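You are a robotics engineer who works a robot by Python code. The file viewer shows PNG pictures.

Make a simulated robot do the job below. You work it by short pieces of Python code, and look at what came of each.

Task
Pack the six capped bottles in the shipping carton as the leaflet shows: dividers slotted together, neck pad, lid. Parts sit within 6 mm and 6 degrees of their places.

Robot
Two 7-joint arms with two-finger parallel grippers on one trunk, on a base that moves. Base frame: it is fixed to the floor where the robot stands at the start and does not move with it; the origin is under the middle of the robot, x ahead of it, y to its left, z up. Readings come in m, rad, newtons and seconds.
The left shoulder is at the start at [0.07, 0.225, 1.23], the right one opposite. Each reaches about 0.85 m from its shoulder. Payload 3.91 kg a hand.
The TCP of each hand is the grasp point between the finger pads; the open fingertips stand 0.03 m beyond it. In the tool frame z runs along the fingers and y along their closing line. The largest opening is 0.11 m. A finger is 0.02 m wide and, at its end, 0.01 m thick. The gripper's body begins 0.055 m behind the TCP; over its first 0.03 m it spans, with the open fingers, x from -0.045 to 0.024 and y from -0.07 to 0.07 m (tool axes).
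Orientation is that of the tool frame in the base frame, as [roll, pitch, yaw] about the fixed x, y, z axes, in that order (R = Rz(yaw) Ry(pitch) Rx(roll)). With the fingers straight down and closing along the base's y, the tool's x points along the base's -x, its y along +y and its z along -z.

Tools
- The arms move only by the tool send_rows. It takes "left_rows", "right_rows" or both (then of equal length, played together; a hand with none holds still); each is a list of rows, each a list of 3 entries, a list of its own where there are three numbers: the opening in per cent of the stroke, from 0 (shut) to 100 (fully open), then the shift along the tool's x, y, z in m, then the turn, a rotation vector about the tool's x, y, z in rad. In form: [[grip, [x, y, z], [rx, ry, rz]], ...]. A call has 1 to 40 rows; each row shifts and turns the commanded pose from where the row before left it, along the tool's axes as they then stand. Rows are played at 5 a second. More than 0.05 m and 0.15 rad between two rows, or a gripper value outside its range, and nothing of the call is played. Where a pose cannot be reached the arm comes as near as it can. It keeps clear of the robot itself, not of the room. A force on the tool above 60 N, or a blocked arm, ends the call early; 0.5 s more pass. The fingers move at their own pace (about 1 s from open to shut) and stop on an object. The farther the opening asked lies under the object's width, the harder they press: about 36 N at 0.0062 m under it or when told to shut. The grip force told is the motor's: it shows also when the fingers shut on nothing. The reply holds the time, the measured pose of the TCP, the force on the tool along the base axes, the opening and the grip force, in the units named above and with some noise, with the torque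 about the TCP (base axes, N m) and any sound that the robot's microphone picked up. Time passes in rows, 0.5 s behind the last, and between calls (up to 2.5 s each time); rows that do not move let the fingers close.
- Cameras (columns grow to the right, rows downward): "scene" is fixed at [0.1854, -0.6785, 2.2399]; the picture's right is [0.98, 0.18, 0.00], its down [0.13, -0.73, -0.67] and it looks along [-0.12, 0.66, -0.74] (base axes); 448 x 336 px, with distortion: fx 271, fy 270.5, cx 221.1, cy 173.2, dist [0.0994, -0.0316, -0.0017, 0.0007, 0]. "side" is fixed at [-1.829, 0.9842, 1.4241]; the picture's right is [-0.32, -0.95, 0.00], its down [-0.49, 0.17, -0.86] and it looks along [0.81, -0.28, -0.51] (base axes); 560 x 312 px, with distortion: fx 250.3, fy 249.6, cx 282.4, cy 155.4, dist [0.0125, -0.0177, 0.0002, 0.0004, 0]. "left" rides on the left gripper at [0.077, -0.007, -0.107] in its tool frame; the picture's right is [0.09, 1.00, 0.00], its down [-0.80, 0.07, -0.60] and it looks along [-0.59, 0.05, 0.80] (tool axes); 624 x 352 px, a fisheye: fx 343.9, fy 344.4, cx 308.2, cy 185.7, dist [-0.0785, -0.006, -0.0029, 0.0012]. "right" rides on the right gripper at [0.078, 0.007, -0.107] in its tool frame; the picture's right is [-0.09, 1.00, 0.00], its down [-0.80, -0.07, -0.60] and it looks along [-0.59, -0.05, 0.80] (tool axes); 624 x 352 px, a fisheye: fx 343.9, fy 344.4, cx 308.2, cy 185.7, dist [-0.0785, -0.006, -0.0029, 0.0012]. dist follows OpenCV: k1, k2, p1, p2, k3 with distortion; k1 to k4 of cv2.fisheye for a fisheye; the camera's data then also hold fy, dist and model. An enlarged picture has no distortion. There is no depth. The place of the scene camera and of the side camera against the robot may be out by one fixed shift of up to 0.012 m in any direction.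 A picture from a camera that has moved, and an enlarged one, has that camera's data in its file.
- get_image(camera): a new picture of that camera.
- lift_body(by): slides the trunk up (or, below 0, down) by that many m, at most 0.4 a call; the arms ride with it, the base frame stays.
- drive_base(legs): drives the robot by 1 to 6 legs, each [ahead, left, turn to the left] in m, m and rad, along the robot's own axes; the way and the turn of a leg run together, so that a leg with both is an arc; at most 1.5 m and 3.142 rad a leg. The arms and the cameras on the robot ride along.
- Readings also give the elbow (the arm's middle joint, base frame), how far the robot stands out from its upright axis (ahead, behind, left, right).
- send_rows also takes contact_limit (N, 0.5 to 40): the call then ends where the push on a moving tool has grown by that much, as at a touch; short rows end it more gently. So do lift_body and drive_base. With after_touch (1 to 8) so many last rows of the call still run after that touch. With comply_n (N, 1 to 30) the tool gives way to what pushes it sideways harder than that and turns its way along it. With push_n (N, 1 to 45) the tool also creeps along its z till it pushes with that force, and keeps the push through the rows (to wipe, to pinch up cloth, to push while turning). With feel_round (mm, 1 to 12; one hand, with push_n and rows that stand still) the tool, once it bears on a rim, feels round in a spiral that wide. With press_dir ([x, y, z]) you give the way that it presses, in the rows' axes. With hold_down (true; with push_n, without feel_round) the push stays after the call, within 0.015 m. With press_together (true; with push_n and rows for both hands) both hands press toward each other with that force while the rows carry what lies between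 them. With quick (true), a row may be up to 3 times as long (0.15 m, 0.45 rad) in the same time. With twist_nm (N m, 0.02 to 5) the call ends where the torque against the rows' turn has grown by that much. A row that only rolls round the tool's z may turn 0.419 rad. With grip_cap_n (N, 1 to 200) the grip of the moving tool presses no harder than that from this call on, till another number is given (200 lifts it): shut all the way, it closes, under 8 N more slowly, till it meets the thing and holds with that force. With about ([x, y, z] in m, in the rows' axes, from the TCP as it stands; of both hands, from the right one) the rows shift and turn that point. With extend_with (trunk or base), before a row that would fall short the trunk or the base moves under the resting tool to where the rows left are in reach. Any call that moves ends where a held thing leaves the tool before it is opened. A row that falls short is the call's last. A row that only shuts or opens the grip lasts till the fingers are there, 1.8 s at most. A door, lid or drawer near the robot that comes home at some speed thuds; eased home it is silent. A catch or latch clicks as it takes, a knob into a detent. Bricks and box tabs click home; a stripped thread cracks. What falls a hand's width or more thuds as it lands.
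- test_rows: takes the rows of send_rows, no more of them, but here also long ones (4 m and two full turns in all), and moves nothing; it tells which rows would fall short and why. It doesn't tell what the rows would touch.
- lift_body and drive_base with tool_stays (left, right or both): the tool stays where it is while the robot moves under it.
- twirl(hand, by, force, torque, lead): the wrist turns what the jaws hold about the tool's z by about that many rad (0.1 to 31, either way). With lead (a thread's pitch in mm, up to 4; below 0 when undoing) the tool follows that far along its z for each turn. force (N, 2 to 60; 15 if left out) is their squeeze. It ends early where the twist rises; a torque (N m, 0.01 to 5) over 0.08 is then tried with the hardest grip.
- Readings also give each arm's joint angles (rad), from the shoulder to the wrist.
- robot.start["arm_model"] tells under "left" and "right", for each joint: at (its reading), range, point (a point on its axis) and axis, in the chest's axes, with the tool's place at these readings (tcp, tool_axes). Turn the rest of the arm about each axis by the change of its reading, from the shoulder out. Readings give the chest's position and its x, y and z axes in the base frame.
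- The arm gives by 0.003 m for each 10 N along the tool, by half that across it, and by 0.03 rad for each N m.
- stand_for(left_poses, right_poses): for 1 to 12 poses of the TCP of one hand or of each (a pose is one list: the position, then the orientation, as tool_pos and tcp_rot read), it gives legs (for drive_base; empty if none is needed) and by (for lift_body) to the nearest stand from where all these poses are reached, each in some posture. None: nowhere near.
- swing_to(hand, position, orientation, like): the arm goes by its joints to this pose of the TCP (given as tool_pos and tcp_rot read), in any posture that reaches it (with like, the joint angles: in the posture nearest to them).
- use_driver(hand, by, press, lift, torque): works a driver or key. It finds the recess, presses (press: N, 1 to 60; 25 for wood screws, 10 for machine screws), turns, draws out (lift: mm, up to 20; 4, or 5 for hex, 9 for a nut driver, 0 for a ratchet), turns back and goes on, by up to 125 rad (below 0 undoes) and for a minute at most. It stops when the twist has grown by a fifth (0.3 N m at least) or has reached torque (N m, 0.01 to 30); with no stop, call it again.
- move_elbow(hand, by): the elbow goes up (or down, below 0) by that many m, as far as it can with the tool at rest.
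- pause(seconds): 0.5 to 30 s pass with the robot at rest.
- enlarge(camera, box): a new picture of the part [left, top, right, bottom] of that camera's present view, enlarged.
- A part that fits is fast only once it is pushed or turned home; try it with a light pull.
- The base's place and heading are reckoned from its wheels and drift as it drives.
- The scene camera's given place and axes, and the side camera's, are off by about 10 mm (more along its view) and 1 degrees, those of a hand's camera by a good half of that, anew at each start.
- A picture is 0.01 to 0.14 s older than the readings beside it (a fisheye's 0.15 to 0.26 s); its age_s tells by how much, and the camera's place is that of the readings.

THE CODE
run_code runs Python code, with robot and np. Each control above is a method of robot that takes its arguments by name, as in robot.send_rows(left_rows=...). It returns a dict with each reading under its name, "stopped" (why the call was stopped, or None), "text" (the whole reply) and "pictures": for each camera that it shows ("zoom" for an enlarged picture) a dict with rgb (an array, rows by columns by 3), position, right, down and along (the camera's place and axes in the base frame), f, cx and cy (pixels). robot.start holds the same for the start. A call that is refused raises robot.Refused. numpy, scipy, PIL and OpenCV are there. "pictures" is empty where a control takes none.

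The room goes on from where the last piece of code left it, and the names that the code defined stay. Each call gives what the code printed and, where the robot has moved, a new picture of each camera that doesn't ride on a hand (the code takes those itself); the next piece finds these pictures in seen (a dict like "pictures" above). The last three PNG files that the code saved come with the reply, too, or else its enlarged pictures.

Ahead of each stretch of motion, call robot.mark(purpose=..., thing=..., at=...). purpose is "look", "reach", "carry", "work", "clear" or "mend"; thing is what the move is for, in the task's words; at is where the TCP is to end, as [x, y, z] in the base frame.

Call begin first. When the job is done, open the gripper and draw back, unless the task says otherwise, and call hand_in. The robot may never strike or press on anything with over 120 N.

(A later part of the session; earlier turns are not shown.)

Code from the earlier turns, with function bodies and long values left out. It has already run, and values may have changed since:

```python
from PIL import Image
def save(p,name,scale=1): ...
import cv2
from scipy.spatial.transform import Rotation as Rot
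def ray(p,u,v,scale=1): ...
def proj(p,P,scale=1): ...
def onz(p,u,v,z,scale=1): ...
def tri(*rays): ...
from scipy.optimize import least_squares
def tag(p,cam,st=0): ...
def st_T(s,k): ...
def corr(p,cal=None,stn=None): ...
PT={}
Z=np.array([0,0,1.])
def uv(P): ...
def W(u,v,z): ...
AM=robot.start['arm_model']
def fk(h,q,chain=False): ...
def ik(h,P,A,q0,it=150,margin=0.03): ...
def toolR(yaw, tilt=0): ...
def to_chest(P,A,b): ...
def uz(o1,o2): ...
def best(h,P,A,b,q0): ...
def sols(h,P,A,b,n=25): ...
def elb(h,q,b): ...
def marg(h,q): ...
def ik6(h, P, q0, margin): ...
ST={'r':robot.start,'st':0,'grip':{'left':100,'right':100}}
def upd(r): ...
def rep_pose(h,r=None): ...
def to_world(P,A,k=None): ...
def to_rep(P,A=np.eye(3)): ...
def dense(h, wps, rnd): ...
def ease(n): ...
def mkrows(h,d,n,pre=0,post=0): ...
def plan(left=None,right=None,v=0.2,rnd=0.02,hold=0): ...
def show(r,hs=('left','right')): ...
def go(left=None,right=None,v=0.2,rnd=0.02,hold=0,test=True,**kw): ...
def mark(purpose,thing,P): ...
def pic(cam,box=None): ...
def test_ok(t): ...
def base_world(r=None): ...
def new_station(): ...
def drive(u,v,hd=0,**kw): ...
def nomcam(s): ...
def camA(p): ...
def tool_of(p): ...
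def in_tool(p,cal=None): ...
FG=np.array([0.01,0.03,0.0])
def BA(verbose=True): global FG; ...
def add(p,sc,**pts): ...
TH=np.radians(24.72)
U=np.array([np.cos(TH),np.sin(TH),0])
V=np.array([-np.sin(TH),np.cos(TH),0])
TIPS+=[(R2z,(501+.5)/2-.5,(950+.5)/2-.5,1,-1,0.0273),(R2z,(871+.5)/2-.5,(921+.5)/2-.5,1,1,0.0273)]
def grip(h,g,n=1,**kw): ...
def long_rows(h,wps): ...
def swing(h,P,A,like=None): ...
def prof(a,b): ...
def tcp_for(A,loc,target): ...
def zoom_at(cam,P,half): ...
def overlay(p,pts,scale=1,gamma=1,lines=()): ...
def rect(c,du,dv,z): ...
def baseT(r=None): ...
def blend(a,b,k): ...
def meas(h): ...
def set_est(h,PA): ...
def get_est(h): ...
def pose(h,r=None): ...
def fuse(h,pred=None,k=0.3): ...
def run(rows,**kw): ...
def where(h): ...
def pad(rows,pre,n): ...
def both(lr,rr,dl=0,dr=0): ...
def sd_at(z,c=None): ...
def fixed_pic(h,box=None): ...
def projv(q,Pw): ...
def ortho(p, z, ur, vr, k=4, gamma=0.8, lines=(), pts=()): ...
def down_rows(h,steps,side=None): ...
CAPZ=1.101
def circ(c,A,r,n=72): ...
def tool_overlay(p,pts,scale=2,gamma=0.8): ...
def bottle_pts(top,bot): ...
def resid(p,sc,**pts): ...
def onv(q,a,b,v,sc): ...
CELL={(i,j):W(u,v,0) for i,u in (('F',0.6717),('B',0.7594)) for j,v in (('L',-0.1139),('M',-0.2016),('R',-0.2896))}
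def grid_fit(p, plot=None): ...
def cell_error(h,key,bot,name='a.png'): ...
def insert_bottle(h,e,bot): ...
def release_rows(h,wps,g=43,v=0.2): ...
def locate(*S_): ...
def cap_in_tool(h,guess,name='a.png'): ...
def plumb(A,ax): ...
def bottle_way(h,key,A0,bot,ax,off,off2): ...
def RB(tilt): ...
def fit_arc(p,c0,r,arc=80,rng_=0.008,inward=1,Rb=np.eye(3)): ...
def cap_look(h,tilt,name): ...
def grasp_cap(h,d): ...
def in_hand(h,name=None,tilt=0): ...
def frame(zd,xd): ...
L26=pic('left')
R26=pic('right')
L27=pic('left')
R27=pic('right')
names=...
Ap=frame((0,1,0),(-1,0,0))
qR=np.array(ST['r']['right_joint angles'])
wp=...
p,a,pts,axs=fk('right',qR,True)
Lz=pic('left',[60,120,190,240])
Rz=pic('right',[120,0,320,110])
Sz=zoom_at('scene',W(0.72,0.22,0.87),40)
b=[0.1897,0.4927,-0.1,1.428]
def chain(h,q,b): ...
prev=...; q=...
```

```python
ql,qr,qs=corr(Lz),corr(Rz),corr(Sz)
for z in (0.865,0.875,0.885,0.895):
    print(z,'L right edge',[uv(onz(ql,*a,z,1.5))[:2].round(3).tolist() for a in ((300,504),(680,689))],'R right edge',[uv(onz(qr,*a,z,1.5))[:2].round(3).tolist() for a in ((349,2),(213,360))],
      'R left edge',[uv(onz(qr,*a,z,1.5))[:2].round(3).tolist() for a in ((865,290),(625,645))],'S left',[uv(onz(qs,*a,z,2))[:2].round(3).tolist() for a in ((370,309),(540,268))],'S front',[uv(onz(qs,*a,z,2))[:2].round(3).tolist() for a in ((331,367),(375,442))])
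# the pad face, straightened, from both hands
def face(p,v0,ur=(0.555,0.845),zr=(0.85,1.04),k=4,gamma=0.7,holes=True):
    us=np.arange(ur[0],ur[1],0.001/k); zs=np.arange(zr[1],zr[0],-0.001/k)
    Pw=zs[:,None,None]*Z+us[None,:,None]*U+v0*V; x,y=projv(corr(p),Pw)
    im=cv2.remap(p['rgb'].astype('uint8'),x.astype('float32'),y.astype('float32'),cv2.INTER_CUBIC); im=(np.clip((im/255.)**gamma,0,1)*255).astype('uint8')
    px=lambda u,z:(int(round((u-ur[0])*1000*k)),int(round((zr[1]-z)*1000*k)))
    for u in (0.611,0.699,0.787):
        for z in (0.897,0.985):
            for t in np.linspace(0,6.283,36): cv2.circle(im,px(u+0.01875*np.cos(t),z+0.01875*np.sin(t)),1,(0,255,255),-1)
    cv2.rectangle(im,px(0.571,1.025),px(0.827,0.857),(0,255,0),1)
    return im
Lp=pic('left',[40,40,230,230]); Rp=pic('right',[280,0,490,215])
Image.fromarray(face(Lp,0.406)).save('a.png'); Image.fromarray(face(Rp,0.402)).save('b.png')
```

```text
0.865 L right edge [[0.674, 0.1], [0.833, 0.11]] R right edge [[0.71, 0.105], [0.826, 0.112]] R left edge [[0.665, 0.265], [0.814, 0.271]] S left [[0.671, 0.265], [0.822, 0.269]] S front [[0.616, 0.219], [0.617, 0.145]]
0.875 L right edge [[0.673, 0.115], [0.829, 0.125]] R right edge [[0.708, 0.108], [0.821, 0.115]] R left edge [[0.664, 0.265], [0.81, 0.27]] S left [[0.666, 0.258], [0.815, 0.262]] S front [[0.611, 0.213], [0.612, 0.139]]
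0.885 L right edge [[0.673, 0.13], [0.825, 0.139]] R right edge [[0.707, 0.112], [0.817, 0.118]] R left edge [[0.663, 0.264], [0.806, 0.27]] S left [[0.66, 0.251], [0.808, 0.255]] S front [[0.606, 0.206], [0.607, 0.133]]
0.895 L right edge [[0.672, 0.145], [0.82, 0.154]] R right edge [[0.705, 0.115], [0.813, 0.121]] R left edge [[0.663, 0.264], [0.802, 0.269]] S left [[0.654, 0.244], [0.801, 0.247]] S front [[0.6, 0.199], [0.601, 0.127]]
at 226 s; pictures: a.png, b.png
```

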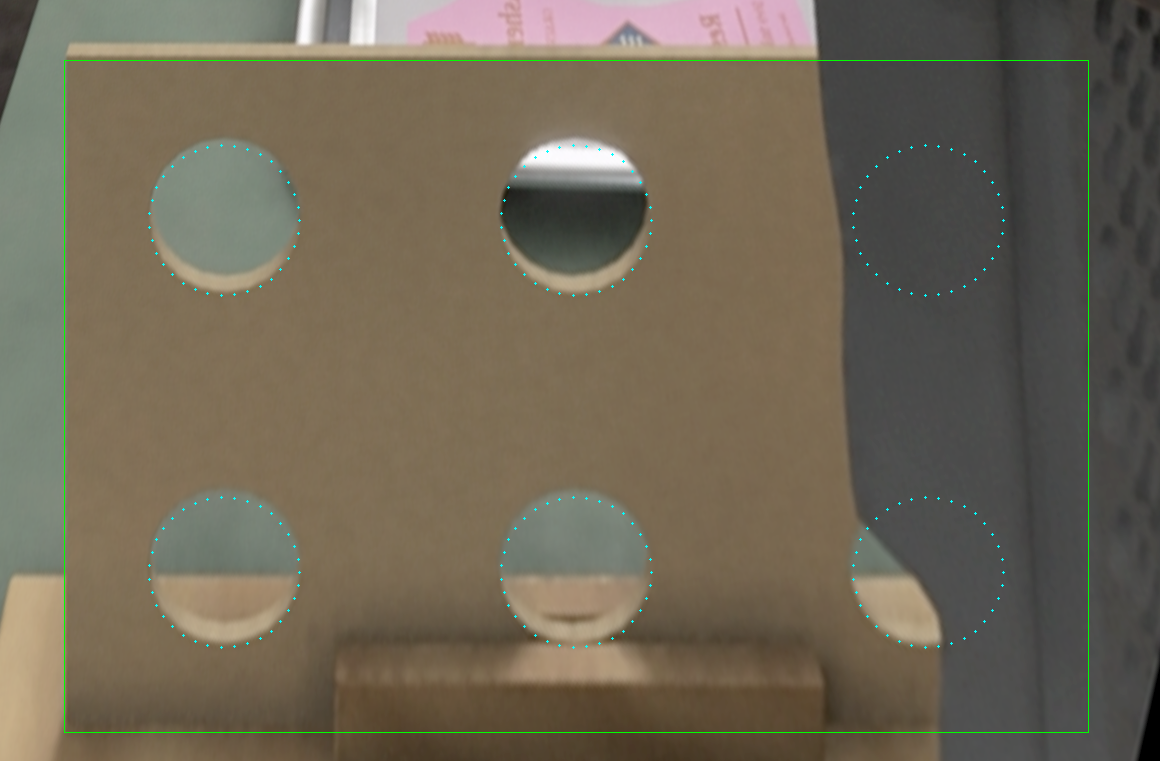

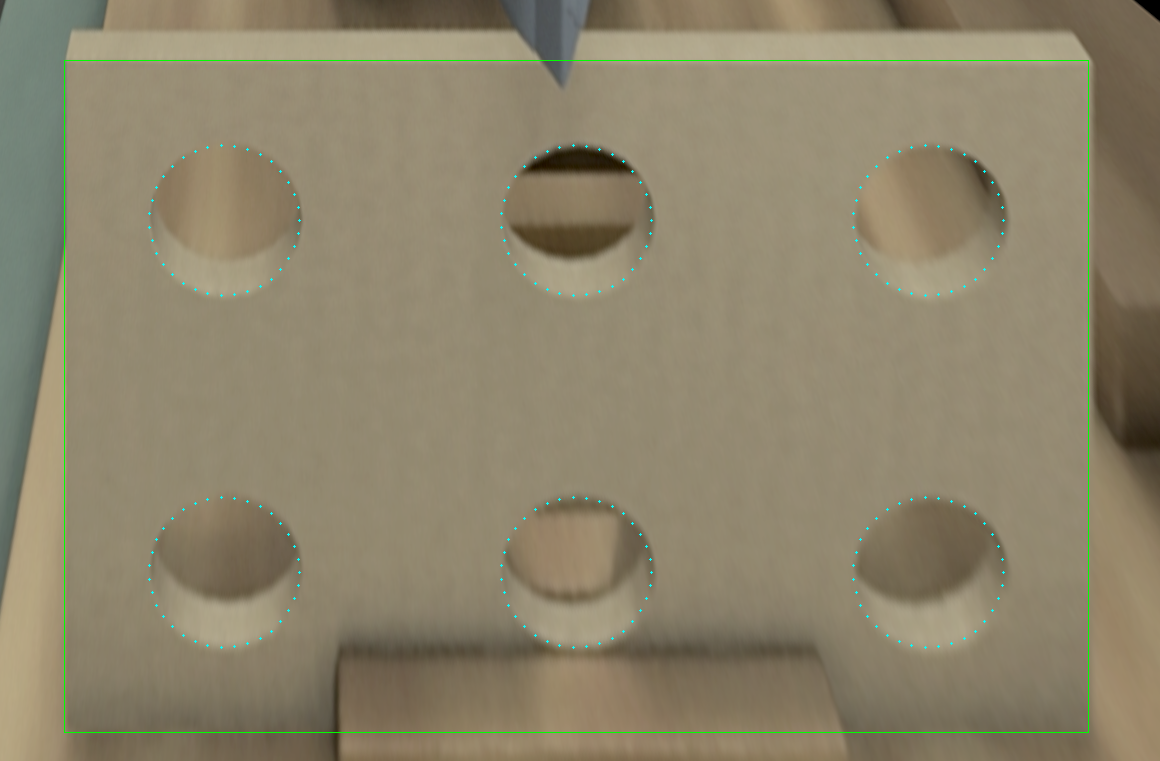

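```python
gL=PT['capBR']*[1,1,0]+W(-0.001,-0.001,CAPZ-0.007); AL=toolR(-45,8)
wpR=[(W(0.65,0.295,1.12),Rot.from_rotvec(U*np.radians(45)).as_matrix()@toolR(15),64),(W(0.611,0.32,0.995),Ap,71),(W(0.611,0.357,0.942),Ap,71)]
lr=plan(left=[(gL+W(-0.012,0.006,0.06),AL,52),(gL+W(0,0,0.02),AL,52)],v=0.07,rnd=0.012)
rr=plan(right=wpR,v=0.2,rnd=0.02)
print(len(lr['left_rows']),len(rr['right_rows']))
rows=both(lr,rr,dl=max(0,len(rr['right_rows'])-len(lr['left_rows'])))
t=robot.test_rows(**rows); print(t['text'])
if test_ok(t):
    mark('reach','last bottle (left hand) and neck pad (right hand)',W(0.611,0.381,0.941))
    r=run(rows)
    d,s=cap_look('left',8,'a.png')
    R28=pic('right'); save(R28,'b.png',2)
    save(zoom_at('scene',W(0.62,0.28,0.95),45),'c.png',2)
```

```text
13 18
every row is in reach
t 231.1 stopped: None
  left [0.8035 0.6609 1.1128] zdir [ 0.102 -0.097 -0.99 ] yaw -44.85 F [-0.6  0.3 -0.6] T [ 0.01 -0.04  0.01] open 0.0565 0.0 q [ 1.81  0.42 -2.21  1.27 -0.96  0.34  1.7 ]
  right [0.6117 0.3571 0.9421] zdir [ 0.003  1.    -0.004] yaw 13.2 F [0.1 0.9 0.6] T [0.01 0.02 0.  ] open 0.0785 0.0 q [ 0.64  0.69 -1.64  0.96  0.19  1.3   2.34]
  base [-0.0299, 0.5386, 0.415] chest [-0.0223, 0.5413, 1.428] ["left joints allow a turn about the tool's z of: [4.887, -1.571]", "right joints allow a turn about the tool's z of: [1.92, -5.585]"]
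  off left [ 0.4  1.6 -0.7] [ 1.5 -2.4  2.2]
  est left [0.8037 0.6587 1.1138] zdir [ 0.0992 -0.0979 -0.9902] yaw -44.96
  off right [ 1.1  0.9 -0.9] [-4.8 -1.1 -2.3]
  est right [0.6113 0.3573 0.9417] zdir [ 0.0007  1.     -0.0014] yaw 14.01
cap off [0.     0.     0.0727] 0.32720079672160296
at 231 s; pictures: scene, side, a.png, b.png, c.png
```

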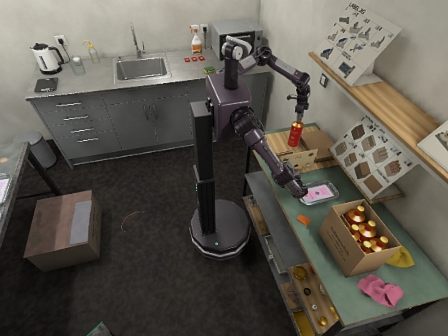

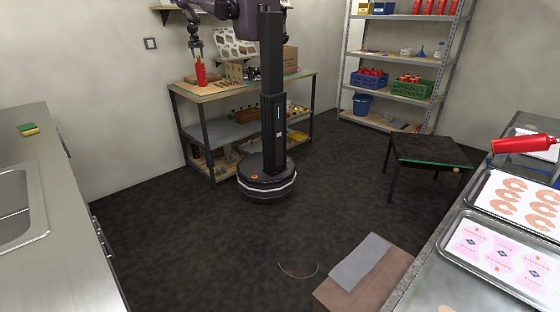

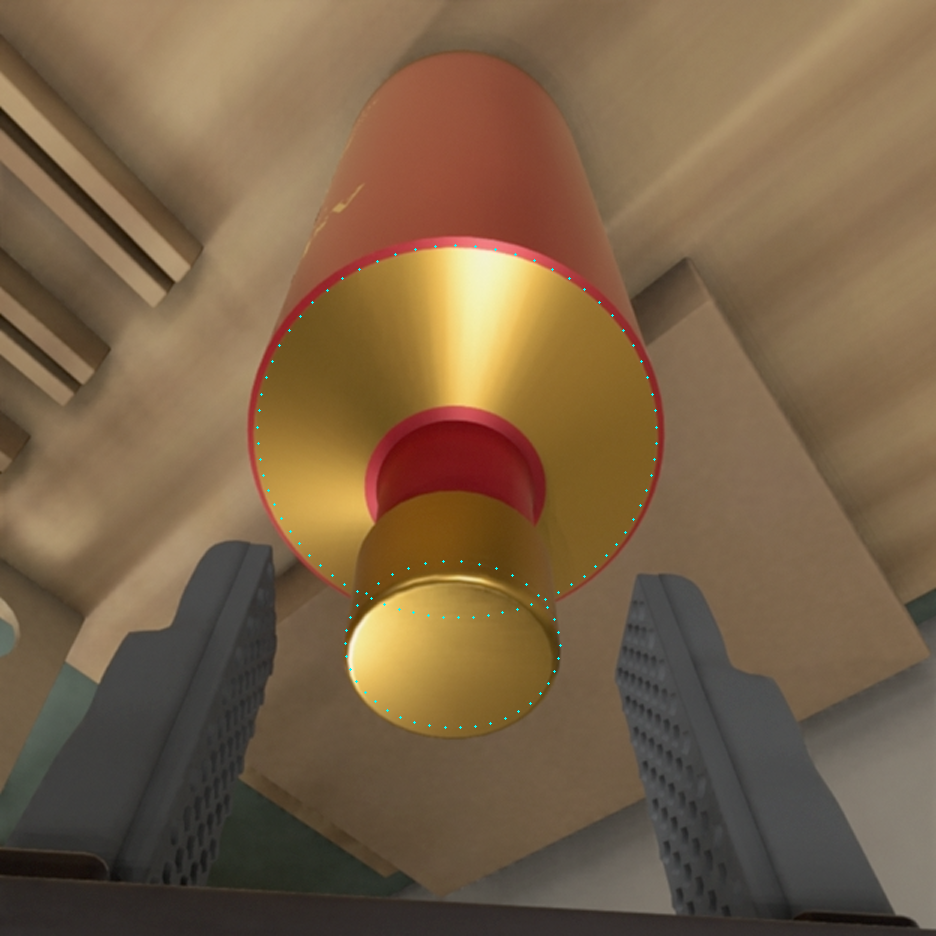

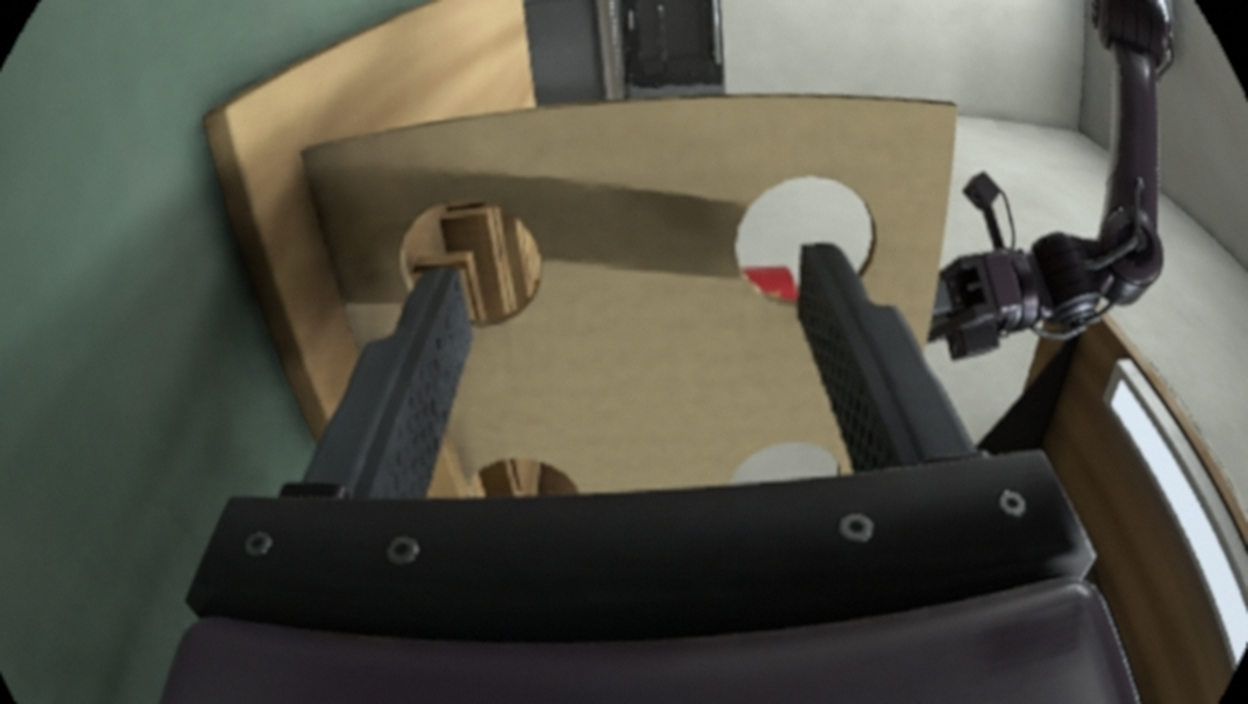

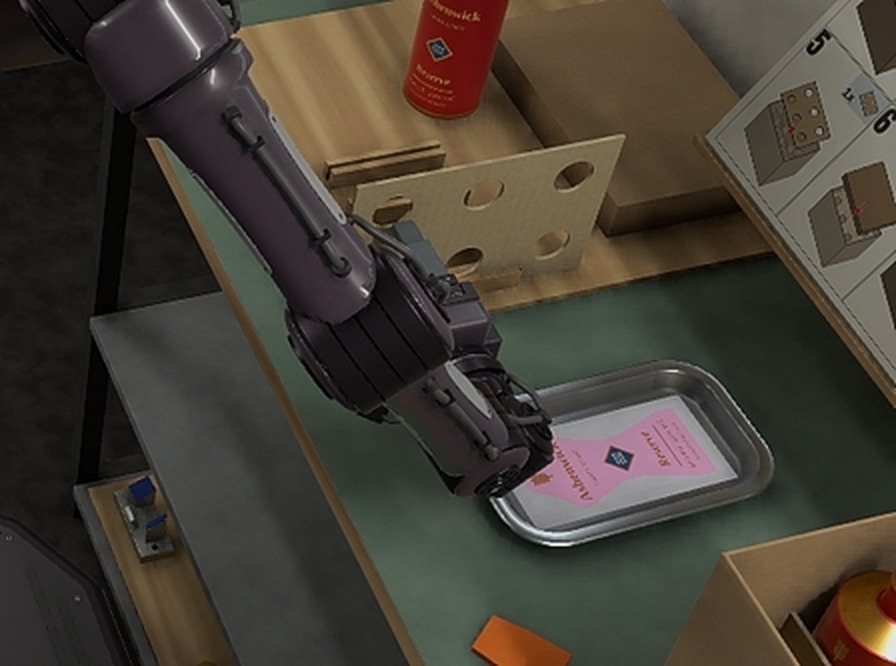

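```python
print('TIPS',TIPS); print('FG',FG)
R28z=pic('right',[130,10,500,260])
def pad_pts(c,A,n=48,cols=(0,1,2)):
    # c: middle between the gripped holes on the upper face; A: x back toward the short edge, y across, z down
    pts=[]
    for i in cols:
        for s in (-1,1): pts+=circ(c+A@np.array([-0.088*i,0.044*s,0]),A,0.01875,n)
    K=[np.array(x) for x in ([0.04,-0.084,0],[0.04,0.084,0],[-0.216,0.084,0],[-0.216,-0.084,0])]
    for i in range(4):
        for f in np.linspace(0,1,40): pts.append(c+A@(K[i]+(K[(i+1)%4]-K[i])*f))
    return pts
Image.fromarray(tool_overlay(R28z,pad_pts(np.array([0,0,0.0447]),np.eye(3)),2)).save('a.png'); print(R28z['rgb'].shape)
```

```text
01, 0.5997, 1.5809]), 'right': array([-0.3372,  0.9414, -0.0031]), 'down': array([0.7576, 0.2733, 0.5927]), 'along': array([ 0.5588,  0.1975, -0.8054]), 'f': 2327.8, 'cx': 1136.5, 'cy': 541.7, 'age_s': 0.199, 'rgb': array([[[ 62,  77,  67],
        [ 64,  78,  68],
        [ 63,  77,  66],
        ...,
        [152, 157, 163],
        [150, 155, 162],
        [150, 155, 163]],

       [[ 63,  77,  68],
        [ 63,  77,  67],
        [ 63,  77,  66],
        ...,
        [150, 156, 162],
        [150, 155, 162],
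        [150, 155, 163]],

       [[ 63,  78,  69],
        [ 63,  77,  67],
        [ 63,  77,  66],
        ...,
        [150, 156, 163],
        [149, 155, 162],
        [149, 155, 162]],

       ...,

       [[ 41,  46,  48],
        [ 42,  47,  49],
        [ 42,  47,  49],
        ...,
        [113, 114, 106],
        [113, 115, 106],
        [115, 117, 107]],

       [[ 42,  47,  49],
        [ 42,  47,  49],
        [ 42,  47,  49],
        ...,
        [115, 115, 107],
        [114, 115, 106],
        [115, 116, 107]],

       [[ 42,  48,  50],
        [ 42,  48,  49],
        [ 42,  47,  48],
        ...,
        [115, 114, 106],
        [114, 115, 106],
        [114, 115, 106]]], shape=(624, 624, 3), dtype=uint8), 'cam': 'right', 'st': 1}, 355, 198, 1, -1, 0.11), ({'position': array([0.2501, 0.5997, 1.5809]), 'right': array([-0.3372,  0.9414, -0.0031]), 'down': array([0.7576, 0.2733, 0.5927]), 'along': array([ 0.5588,  0.1975, -0.8054]), 'f': 2327.8, 'cx': 1136.5, 'cy': 541.7, 'age_s': 0.199, 'rgb': array([[[ 62,  77,  67],
        [ 64,  78,  68],
        [ 63,  77,  66],
        ...,
        [152, 157, 163],
        [150, 155, 162],
        [150, 155, 163]],

       [[ 63,  77,  68],
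        [ 63,  77,  67],
        [ 63,  77,  66],
        ...,
        [150, 156, 162],
        [150, 155, 162],
        [150, 155, 163]],

       [[ 63,  78,  69],
        [ 63,  77,  67],
        [ 63,  77,  66],
        ...,
        [150, 156, 163],
        [149, 155, 162],
        [149, 155, 162]],

       ...,

       [[ 41,  46,  48],
        [ 42,  47,  49],
        [ 42,  47,  49],
        ...,
        [113, 114, 106],
        [113, 115, 106],
        [115, 117, 107]],

       [[ 42,  47,  49],
        [ 42,  47,  49],
        [ 42,  47,  49],
        ...,
        [115, 115, 107],
        [114, 115, 106],
        [115, 116, 107]],

       [[ 42,  48,  50],
        [ 42,  48,  49],
        [ 42,  47,  48],
        ...,
        [115, 114, 106],
        [114, 115, 106],
        [114, 115, 106]]], shape=(624, 624, 3), dtype=uint8), 'cam': 'right', 'st': 1}, 432, 435, -1, -1, 0.11), ({'position': array([0.2501, 0.5997, 1.5809]), 'right': array([-0.3372,  0.9414, -0.0031]), 'down': array([0.7576, 0.2733, 0.5927]), 'along': array([ 0.5588,  0.1975, -0.8054]), 'f': 2327.8, 'cx': -675.1, 'cy': 699.2, 'age_s': 0.199, 'rgb': array([[[ 29,  21,  10],
        [ 30,  20,  10],
        [ 29,  17,   9],
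        ...,
        [115,  26,  31],
        [116,  27,  32],
        [117,  27,  33]],

       [[ 28,  19,  10],
        [ 28,  18,   9],
        [ 30,  19,  10],
        ...,
        [118,  28,  33],
        [118,  27,  33],
        [118,  26,  32]],

       [[ 30,  20,  11],
        [ 29,  20,  11],
        [ 29,  19,  10],
        ...,
        [120,  29,  34],
        [120,  28,  33],
        [122,  29,  35]],

       ...,

       [[ 96,  81,  60],
        [ 95,  79,  58],
        [ 96,  79,  59],
        ...,
        [ 54,  58,  61],
        [ 53,  58,  62],
        [ 54,  59,  63]],

       [[ 95,  80,  59],
        [ 96,  81,  60],
        [ 96,  80,  59],
        ...,
        [ 54,  58,  61],
        [ 55,  59,  63],
        [ 53,  59,  62]],

       [[ 96,  80,  59],
        [ 96,  80,  59],
        [ 95,  80,  59],
        ...,
        [ 53,  57,  61],
        [ 54,  58,  61],
        [ 54,  60,  63]]], shape=(624, 624, 3), dtype=uint8), 'cam': 'right', 'st': 1}, 224, 233, 1, 1, 0.11), ({'position': array([0.2501, 0.5997, 1.5809]), 'right': array([-0.3372,  0.9414, -0.0031]), 'down': array([0.7576, 0.2733, 0.5927]), 'along': array([ 0.5588,  0.1975, -0.8054]), 'f': 2327.8, 'cx': -675.1, 'cy': 699.2, 'age_s': 0.199, 'rgb': array([[[ 29,  21,  10],
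        [ 30,  20,  10],
        [ 29,  17,   9],
        ...,
        [115,  26,  31],
        [116,  27,  32],
        [117,  27,  33]],

       [[ 28,  19,  10],
        [ 28,  18,   9],
        [ 30,  19,  10],
        ...,
        [118,  28,  33],
        [118,  27,  33],
        [118,  26,  32]],

       [[ 30,  20,  11],
        [ 29,  20,  11],
        [ 29,  19,  10],
        ...,
        [120,  29,  34],
        [120,  28,  33],
        [122,  29,  35]],

       ...,

       [[ 96,  81,  60],
        [ 95,  79,  58],
        [ 96,  79,  59],
        ...,
        [ 54,  58,  61],
        [ 53,  58,  62],
        [ 54,  59,  63]],

       [[ 95,  80,  59],
        [ 96,  81,  60],
        [ 96,  80,  59],
        ...,
        [ 54,  58,  61],
        [ 55,  59,  63],
        [ 53,  59,  62]],

       [[ 96,  80,  59],
        [ 96,  80,  59],
        [ 95,  80,  59],
        ...,
        [ 53,  57,  61],
        [ 54,  58,  61],
        [ 54,  60,  63]]], shape=(624, 624, 3), dtype=uint8), 'cam': 'right', 'st': 1}, 185, 481, -1, 1, 0.11), ({'position': array([0.3886, 0.686 , 1.1959]), 'right': array([-0.3318,  0.9433,  0.002 ]), 'down': array([0.7604, 0.2662, 0.5924]), 'along': array([ 0.5584,  0.198 , -0.8056]), 'f': 997.6, 'cx': 323.7, 'cy': 640.3, 'age_s': 0.186, 'rgb': array([[[ 90,  77,  54],
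        [ 91,  79,  56],
        [ 91,  79,  55],
        ...,
        [111,  99,  74],
        [112,  98,  74],
        [112, 100,  74]],

       [[ 90,  77,  54],
        [ 90,  77,  55],
        [ 89,  76,  54],
        ...,
        [113, 100,  75],
        [113, 100,  75],
        [111,  99,  74]],

       [[ 89,  76,  54],
        [ 90,  77,  55],
        [ 90,  78,  55],
        ...,
        [112,  99,  74],
        [112,  99,  75],
        [111,  98,  74]],

       ...,

       [[ 41,  52,  44],
        [ 42,  52,  45],
        [ 44,  54,  47],
        ...,
        [ 44,  30,  15],
        [ 43,  30,  16],
        [ 43,  28,  16]],

       [[ 43,  53,  46],
        [ 41,  51,  45],
        [ 43,  53,  46],
        ...,
        [ 43,  30,  15],
        [ 44,  30,  16],
        [ 43,  29,  16]],

       [[ 43,  53,  46],
        [ 43,  53,  47],
        [ 43,  53,  47],
        ...,
        [ 43,  30,  15],
        [ 44,  29,  16],
        [ 43,  29,  16]]], shape=(624, 624, 3), dtype=uint8), 'cam': 'right', 'st': 1}, 250.25, 474.75, 1, -1, 0.0273), ({'position': array([0.3886, 0.686 , 1.1959]), 'right': array([-0.3318,  0.9433,  0.002 ]), 'down': array([0.7604, 0.2662, 0.5924]), 'along': array([ 0.5584,  0.198 , -0.8056]), 'f': 997.6, 'cx': 323.7, 'cy': 640.3, 'age_s': 0.186, 'rgb': array([[[ 90,  77,  54],
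        [ 91,  79,  56],
        [ 91,  79,  55],
        ...,
        [111,  99,  74],
        [112,  98,  74],
        [112, 100,  74]],

       [[ 90,  77,  54],
        [ 90,  77,  55],
        [ 89,  76,  54],
        ...,
        [113, 100,  75],
        [113, 100,  75],
        [111,  99,  74]],

       [[ 89,  76,  54],
        [ 90,  77,  55],
        [ 90,  78,  55],
        ...,
        [112,  99,  74],
        [112,  99,  75],
        [111,  98,  74]],

       ...,

       [[ 41,  52,  44],
        [ 42,  52,  45],
        [ 44,  54,  47],
        ...,
        [ 44,  30,  15],
        [ 43,  30,  16],
        [ 43,  28,  16]],

       [[ 43,  53,  46],
        [ 41,  51,  45],
        [ 43,  53,  46],
        ...,
        [ 43,  30,  15],
        [ 44,  30,  16],
        [ 43,  29,  16]],

       [[ 43,  53,  46],
        [ 43,  53,  47],
        [ 43,  53,  47],
        ...,
        [ 43,  30,  15],
        [ 44,  29,  16],
        [ 43,  29,  16]]], shape=(624, 624, 3), dtype=uint8), 'cam': 'right', 'st': 1}, 435.25, 460.25, 1, 1, 0.0273)]
FG [0.0095 0.0289 0.0004]
(624, 624, 3)
at 231 s; pictures: a.png
```

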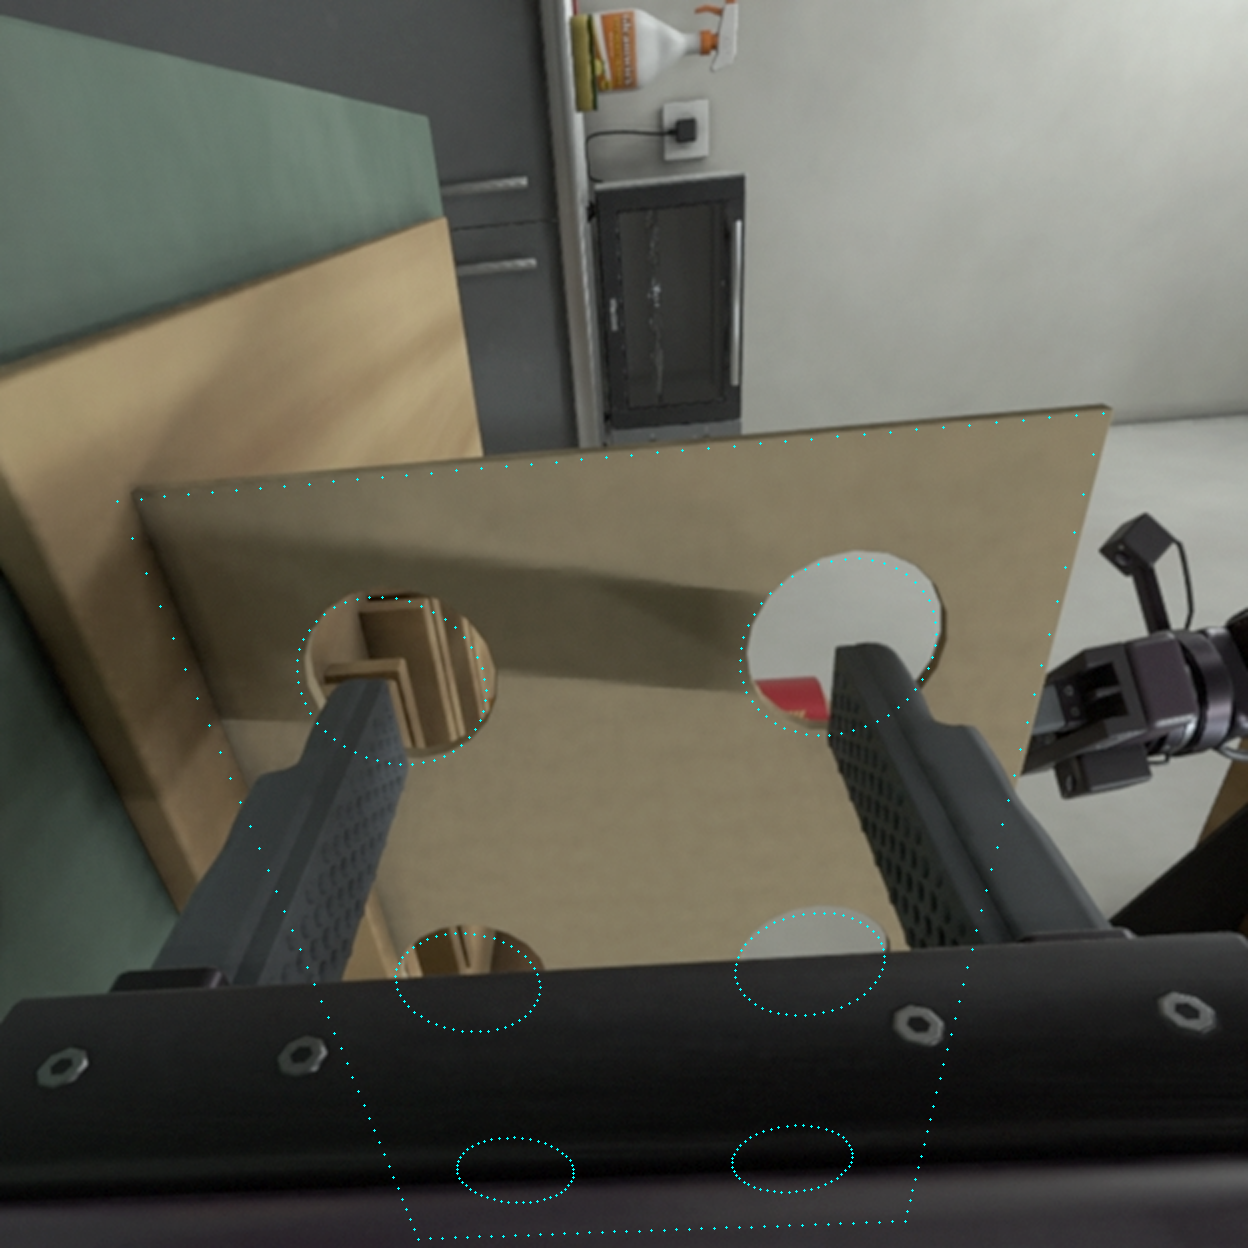

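```python
def pad_fit(p,picks,sc,c0,A0=np.eye(3),fix_rot=False):
    q=in_tool(p)
    def res(x):
        c=c0+x[:3]; A=Rot.from_rotvec(x[3:]).as_matrix()@A0; out=[]
        for kind,arg,px in picks:
            o,d=ray(q,*px,sc); n=A[:,2]; X=A.T@(o+d*((c-o)@n)/(d@n)-c); w=0.15/np.linalg.norm(A@X+c-o)
            if kind=='hole': out.append(w*(np.hypot(X[0]+0.088*arg[0],X[1]-0.044*arg[1])-0.01875))
            if kind=='x': out.append(w*(X[0]-arg))
            if kind=='y': out.append(w*(X[1]-arg))
        return np.r_[np.array(out)*1000,x[3:]*(300 if fix_rot else 10)]
    s=least_squares(res,np.zeros(6),x_scale=0.001); print('res',s.fun.round(2)); return c0+s.x[:3],Rot.from_rotvec(s.x[3:]).as_matrix()@A0,s.x
pk=[('hole',(0,-1),a) for a in ((304,662),(385,589),(496,680),(420,757),(460,612))]+[('hole',(0,1),a) for a in ((747,655),(862,551),(946,622),(825,729),(784,580))]
pk+=[('x',0.04,(1111,410)),('y',0.084,(1111,410)),('x',0.04,(133,496)),('y',0.084,(1024,765)),('hole',(1,-1),(460,925)),('hole',(1,1),(825,906)),('hole',(1,1),(888,945)),('hole',(1,-1),(542,966))]
for fr in (False,True):
    c,A_,x=pad_fit(R28z,pk,2,np.array([0,0,0.0447]),fix_rot=fr); print(c,x[3:])
Image.fromarray(tool_overlay(R28z,pad_pts(c,A_),2)).save('a.png')
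P,A=pose('right'); print(uv(P+A@c))
```

```text
res [ 0.45  0.05  0.24  0.18  0.54  0.16  0.17  0.29  0.07  0.31 -0.37 -0.14 -0.53  0.33  0.17  0.05 -0.15 -0.22 -0.04  0.03  0.02]
[0.0006 0.0018 0.0462] [-0.0038  0.0029  0.0017]
res [ 0.48  0.11  0.19  0.06  0.54  0.21  0.05  0.3   0.17  0.24 -0.53  0.03 -0.42  0.35  0.41  0.01 -0.25 -0.25 -0.09  0.04  0.19]
[0.0006 0.0019 0.0462] [-0.0003  0.0001  0.0006]
[0.6107 0.4035 0.9435]
at 231 s; pictures: a.png
```

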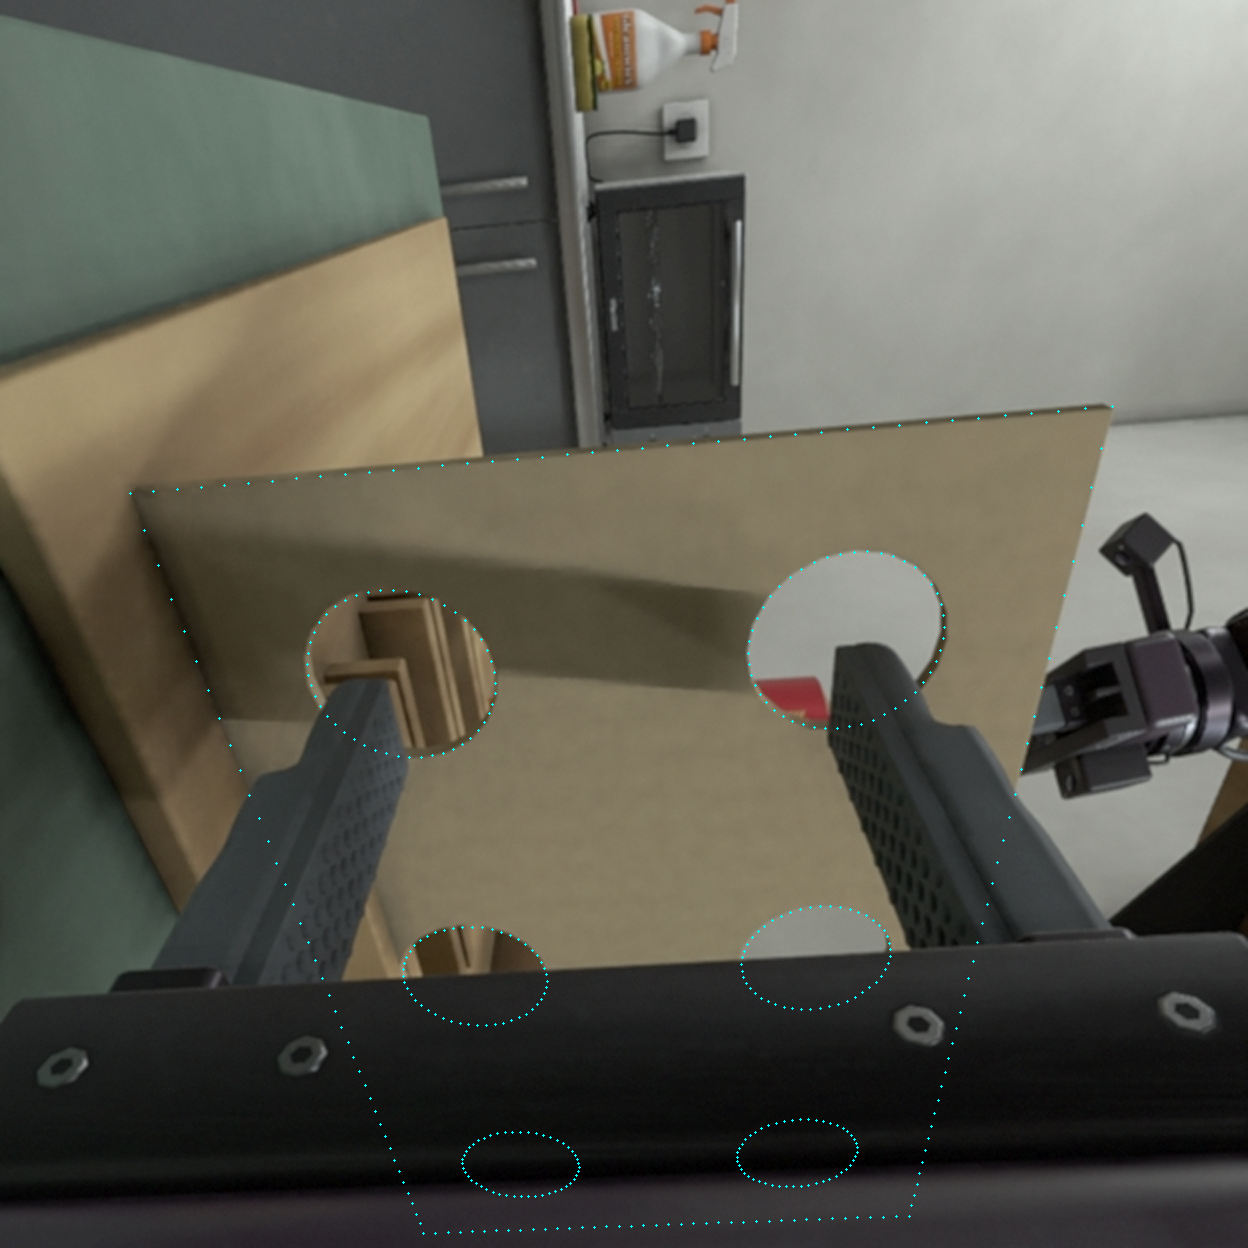

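```python
PL,AL=pose('left'); PR,AR=pose('right')
dl=d+RB(8)@np.array([-0.001,0,0]); dr=np.array([0.0006,0.0024,0.025])
rows=plan(left=[(PL+AL@dl,AL)],right=[(PR+AR@dr,AR)],v=0.05)
for k in rows: rows[k]+=[[0,[0,0,0],[0,0,0]]]
print(len(rows['left_rows']))
r=run(rows)
R29z=pic('right',[130,10,500,260]); Image.fromarray(tool_overlay(R29z,pad_pts(np.array([0,0,0.0212]),np.eye(3)),2)).save('a.png')
save(pic('left',[170,0,450,220]),'b.png',1.2)
```

```text
5
t 233.3 stopped: None
  left [0.8039 0.6587 1.0941] zdir [ 0.098 -0.097 -0.99 ] yaw -44.82 F [-0.1  1.   0.3] T [ 0.05 -0.02  0.04] open 0.0314 35.5 q [ 1.74  0.41 -2.17  1.23 -0.97  0.31  1.67]
  right [0.6117 0.382  0.944 ] zdir [ 0.003  1.    -0.002] yaw -0.18 F [-0.5 -1.   0.1] T [-0.04 -0.04  0.02] open 0.0489 35.5 q [ 0.64  0.66 -1.65  0.98  0.18  1.25  2.33]
  base [-0.0299, 0.5386, 0.415] chest [-0.0236, 0.5402, 1.4312] ["left joints allow a turn about the tool's z of: [4.887, -1.571]", "right joints allow a turn about the tool's z of: [2.094, -5.76]"]
  off left [0.3 0.3 0.2] [1.8 1.  2.9]
  est left [0.8045 0.6581 1.0939] zdir [ 0.0989 -0.0973 -0.9903] yaw -44.91
  off right [ 1.  -0.7 -0.4] [-0.9  1.1 -1.7]
  est right [0.611  0.3821 0.944 ] zdir [ 0.0012  1.     -0.0017] yaw 1.48
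at 233 s; pictures: scene, side, a.png, b.png
```

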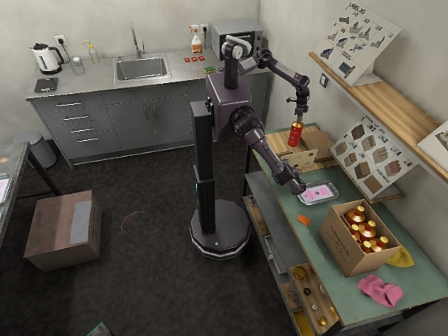

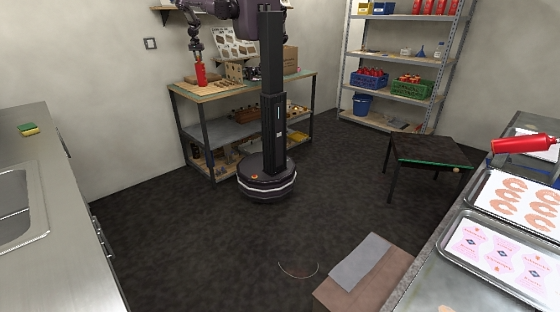

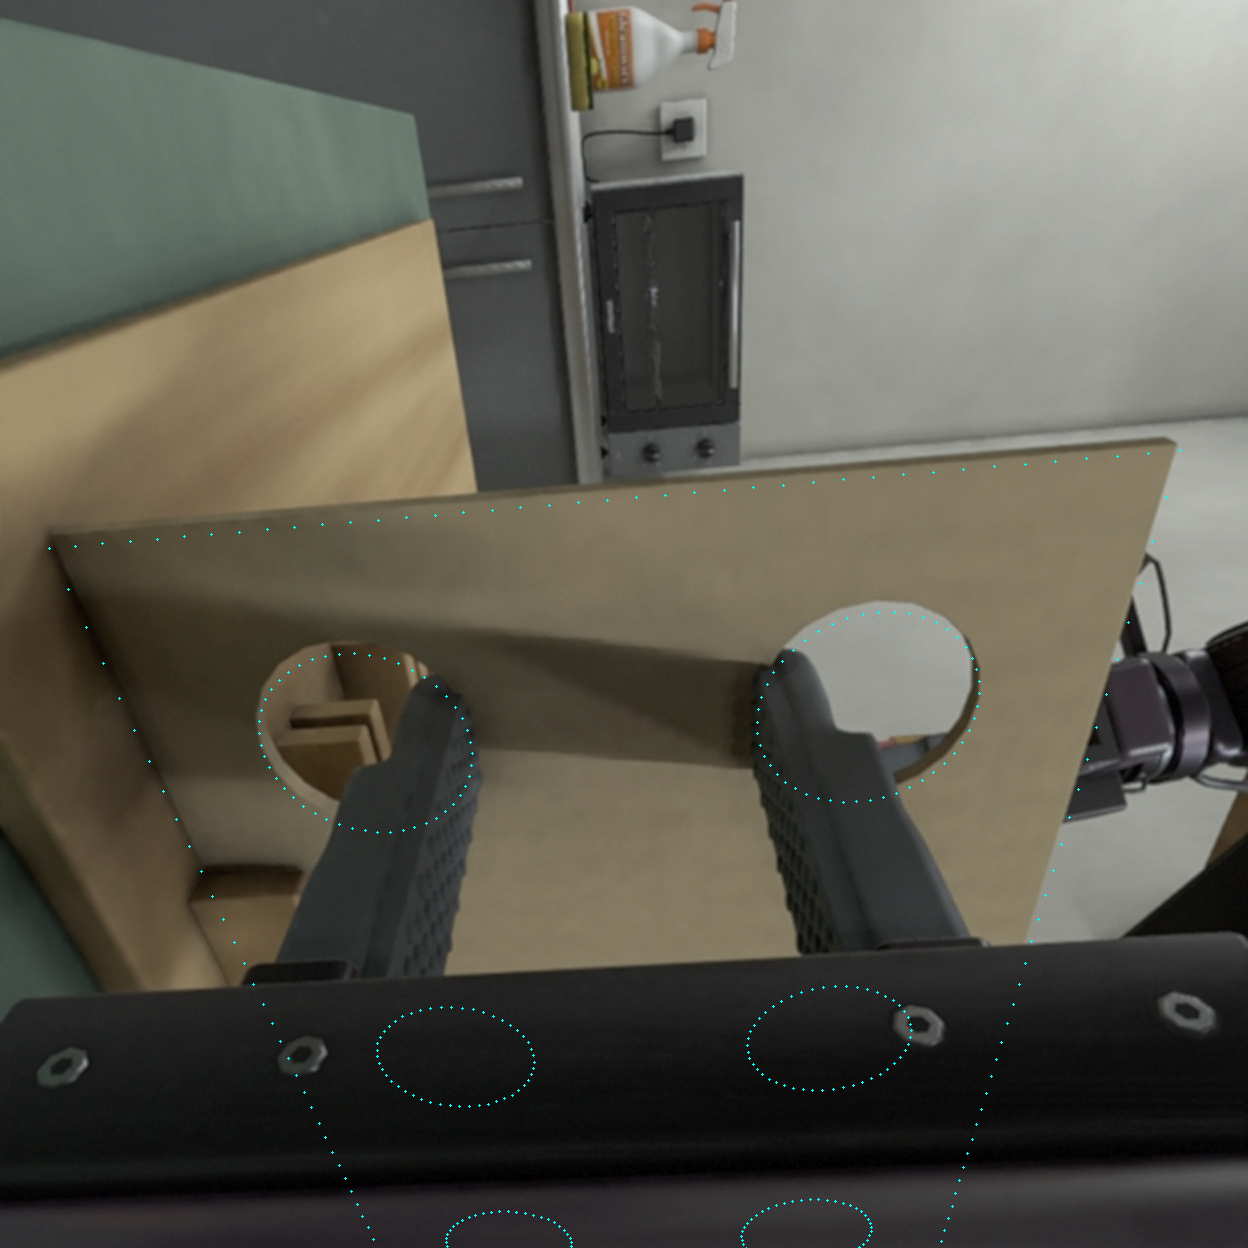

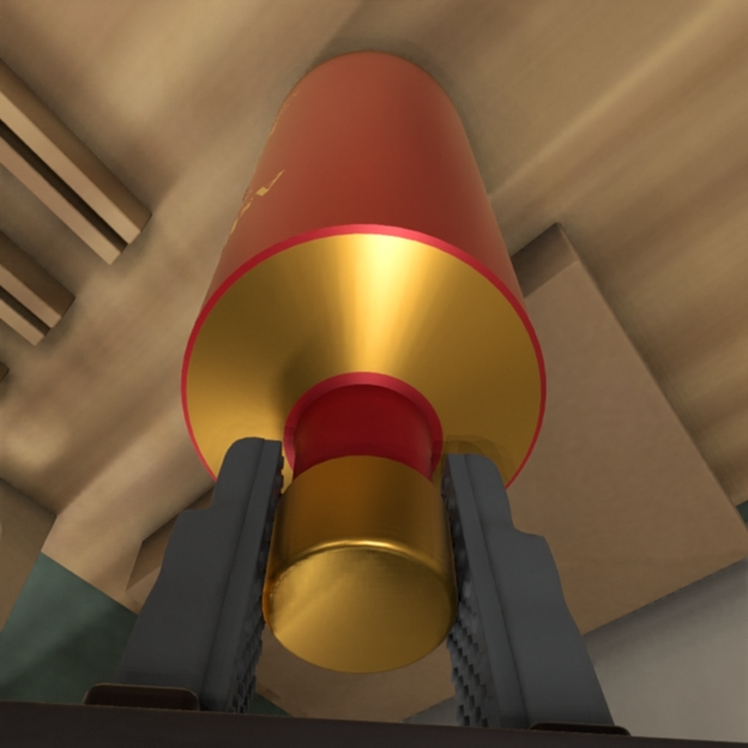

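```python
PL,AL=pose('left'); PR,AR=pose('right')
wl=[(PL+W(0,0,0.035),AL),(W(0.745,0.655,1.22),AL),(W(0.68,0.64,1.365),toolR(-45,8))]
wr=[(PR+W(0,0,0.05),AR),(W(0.62,0.33,1.11),Rot.from_rotvec(U*np.radians(45)).as_matrix()@toolR(10)),(W(0.635,0.28,1.18),toolR(45)),(W(0.70,0.255,1.19),toolR(90))]
lr=plan(left=wl,v=0.13,rnd=0.015); rr=plan(right=wr,v=0.18,rnd=0.015)
print(len(lr['left_rows']),len(rr['right_rows']))
# the pad's corners along the way
s_,Ps,Qs,_=dense('right',wr,0.015)
K=np.array([[0.04,-0.084,0.024],[0.04,0.084,0.024],[-0.216,0.084,0.024],[-0.216,-0.084,0.024]])
for i in range(0,len(s_),60):
    X=np.array([uv(Ps[i]+Rot.from_quat(Qs[i]).apply(k)) for k in K]); print(i,X.min(0).round(3),X.max(0).round(3))
rows=both(lr,rr); t=robot.test_rows(**rows); print(t['text'])
```

```text
14 25
0 [0.571 0.406 0.86 ] [0.827 0.406 1.028]
60 [0.571 0.4   0.912] [0.828 0.407 1.082]
120 [0.569 0.37  0.939] [0.833 0.415 1.114]
180 [0.568 0.339 0.968] [0.838 0.422 1.14 ]
240 [0.567 0.308 1.   ] [0.843 0.428 1.162]
300 [0.565 0.279 1.032] [0.849 0.437 1.179]
360 [0.558 0.255 1.055] [0.854 0.457 1.184]
420 [0.553 0.234 1.08 ] [0.856 0.475 1.182]
480 [0.549 0.216 1.106] [0.855 0.487 1.176]
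540 [0.547 0.201 1.134] [0.852 0.492 1.166]
600 [0.55  0.193 1.156] [0.846 0.495 1.157]
660 [0.563 0.195 1.159] [0.838 0.501 1.159]
720 [0.58  0.2   1.162] [0.823 0.497 1.162]
780 [0.6   0.208 1.164] [0.801 0.485 1.164]
every row is in reach
at 233 s; pictures: scene, side
```

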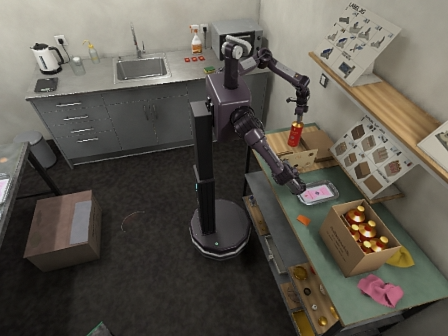

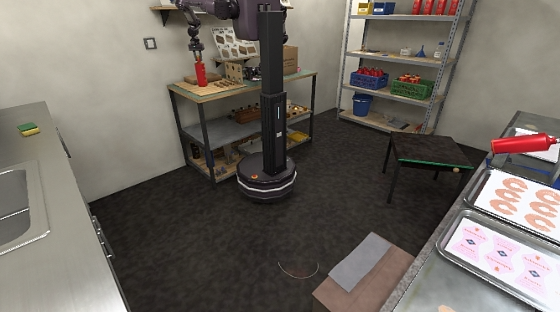

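```python
mark('carry','last bottle to its cell (left hand), neck pad to the carton (right hand)',CELL[('F','L')]*[1,1,0]+W(0,0,1.09))
r=run(rows)
R30z=pic('right',[130,10,500,260]); Image.fromarray(tool_overlay(R30z,pad_pts(np.array([0.0012,0,0.0222]),np.eye(3)),1.5)).save('a.png')
bot,ax=in_hand('left','b.png',8)
save(zoom_at('scene',W(0.7,0.42,1.15),60),'c.png',2)
```

```text
t 239.4 stopped: None
  left [0.6783 0.6417 1.3648] zdir [ 0.098 -0.097 -0.99 ] yaw -44.82 F [-0.5 -0.2 -6.7] T [-0.03 -0.03  0.04] open 0.0314 36.7 q [ 2.45  0.61 -2.09  1.8  -1.3   0.64  1.93]
  right [0.6999 0.257  1.1896] zdir [ 0.001 -0.005 -1.   ] yaw -269.94 F [ 1.  -0.2  0.4] T [-0.05 -0.02  0.  ] open 0.0489 35.3 q [ 2.11  0.69 -2.25  1.71 -1.2   0.35  0.95]
  base [-0.0299, 0.5386, 0.415] chest [-0.0232, 0.5422, 1.4311] ["left joints allow a turn about the tool's z of: [5.061, -1.047]", "right joints allow a turn about the tool's z of: [2.094, -4.014]"]
  off left [-1.1  1.3  0.2] [1.7 0.4 2.1]
  est left [0.6797 0.6404 1.3651] zdir [ 0.0983 -0.0979 -0.9903] yaw -44.96
  off right [-0.3  1.1 -0.7] [-4.  -0.6  0.5]
  est right [0.6999 0.2553 1.1898] zdir [ 0.0002 -0.0012 -1.    ] yaw -269.99
left shoulder [-0.0003  0.0003  0.0527] bottom [-0.0007 -0.0005  0.236 ] 0.29 0.09
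at 239 s; pictures: scene, side, a.png, b.png, c.png
```

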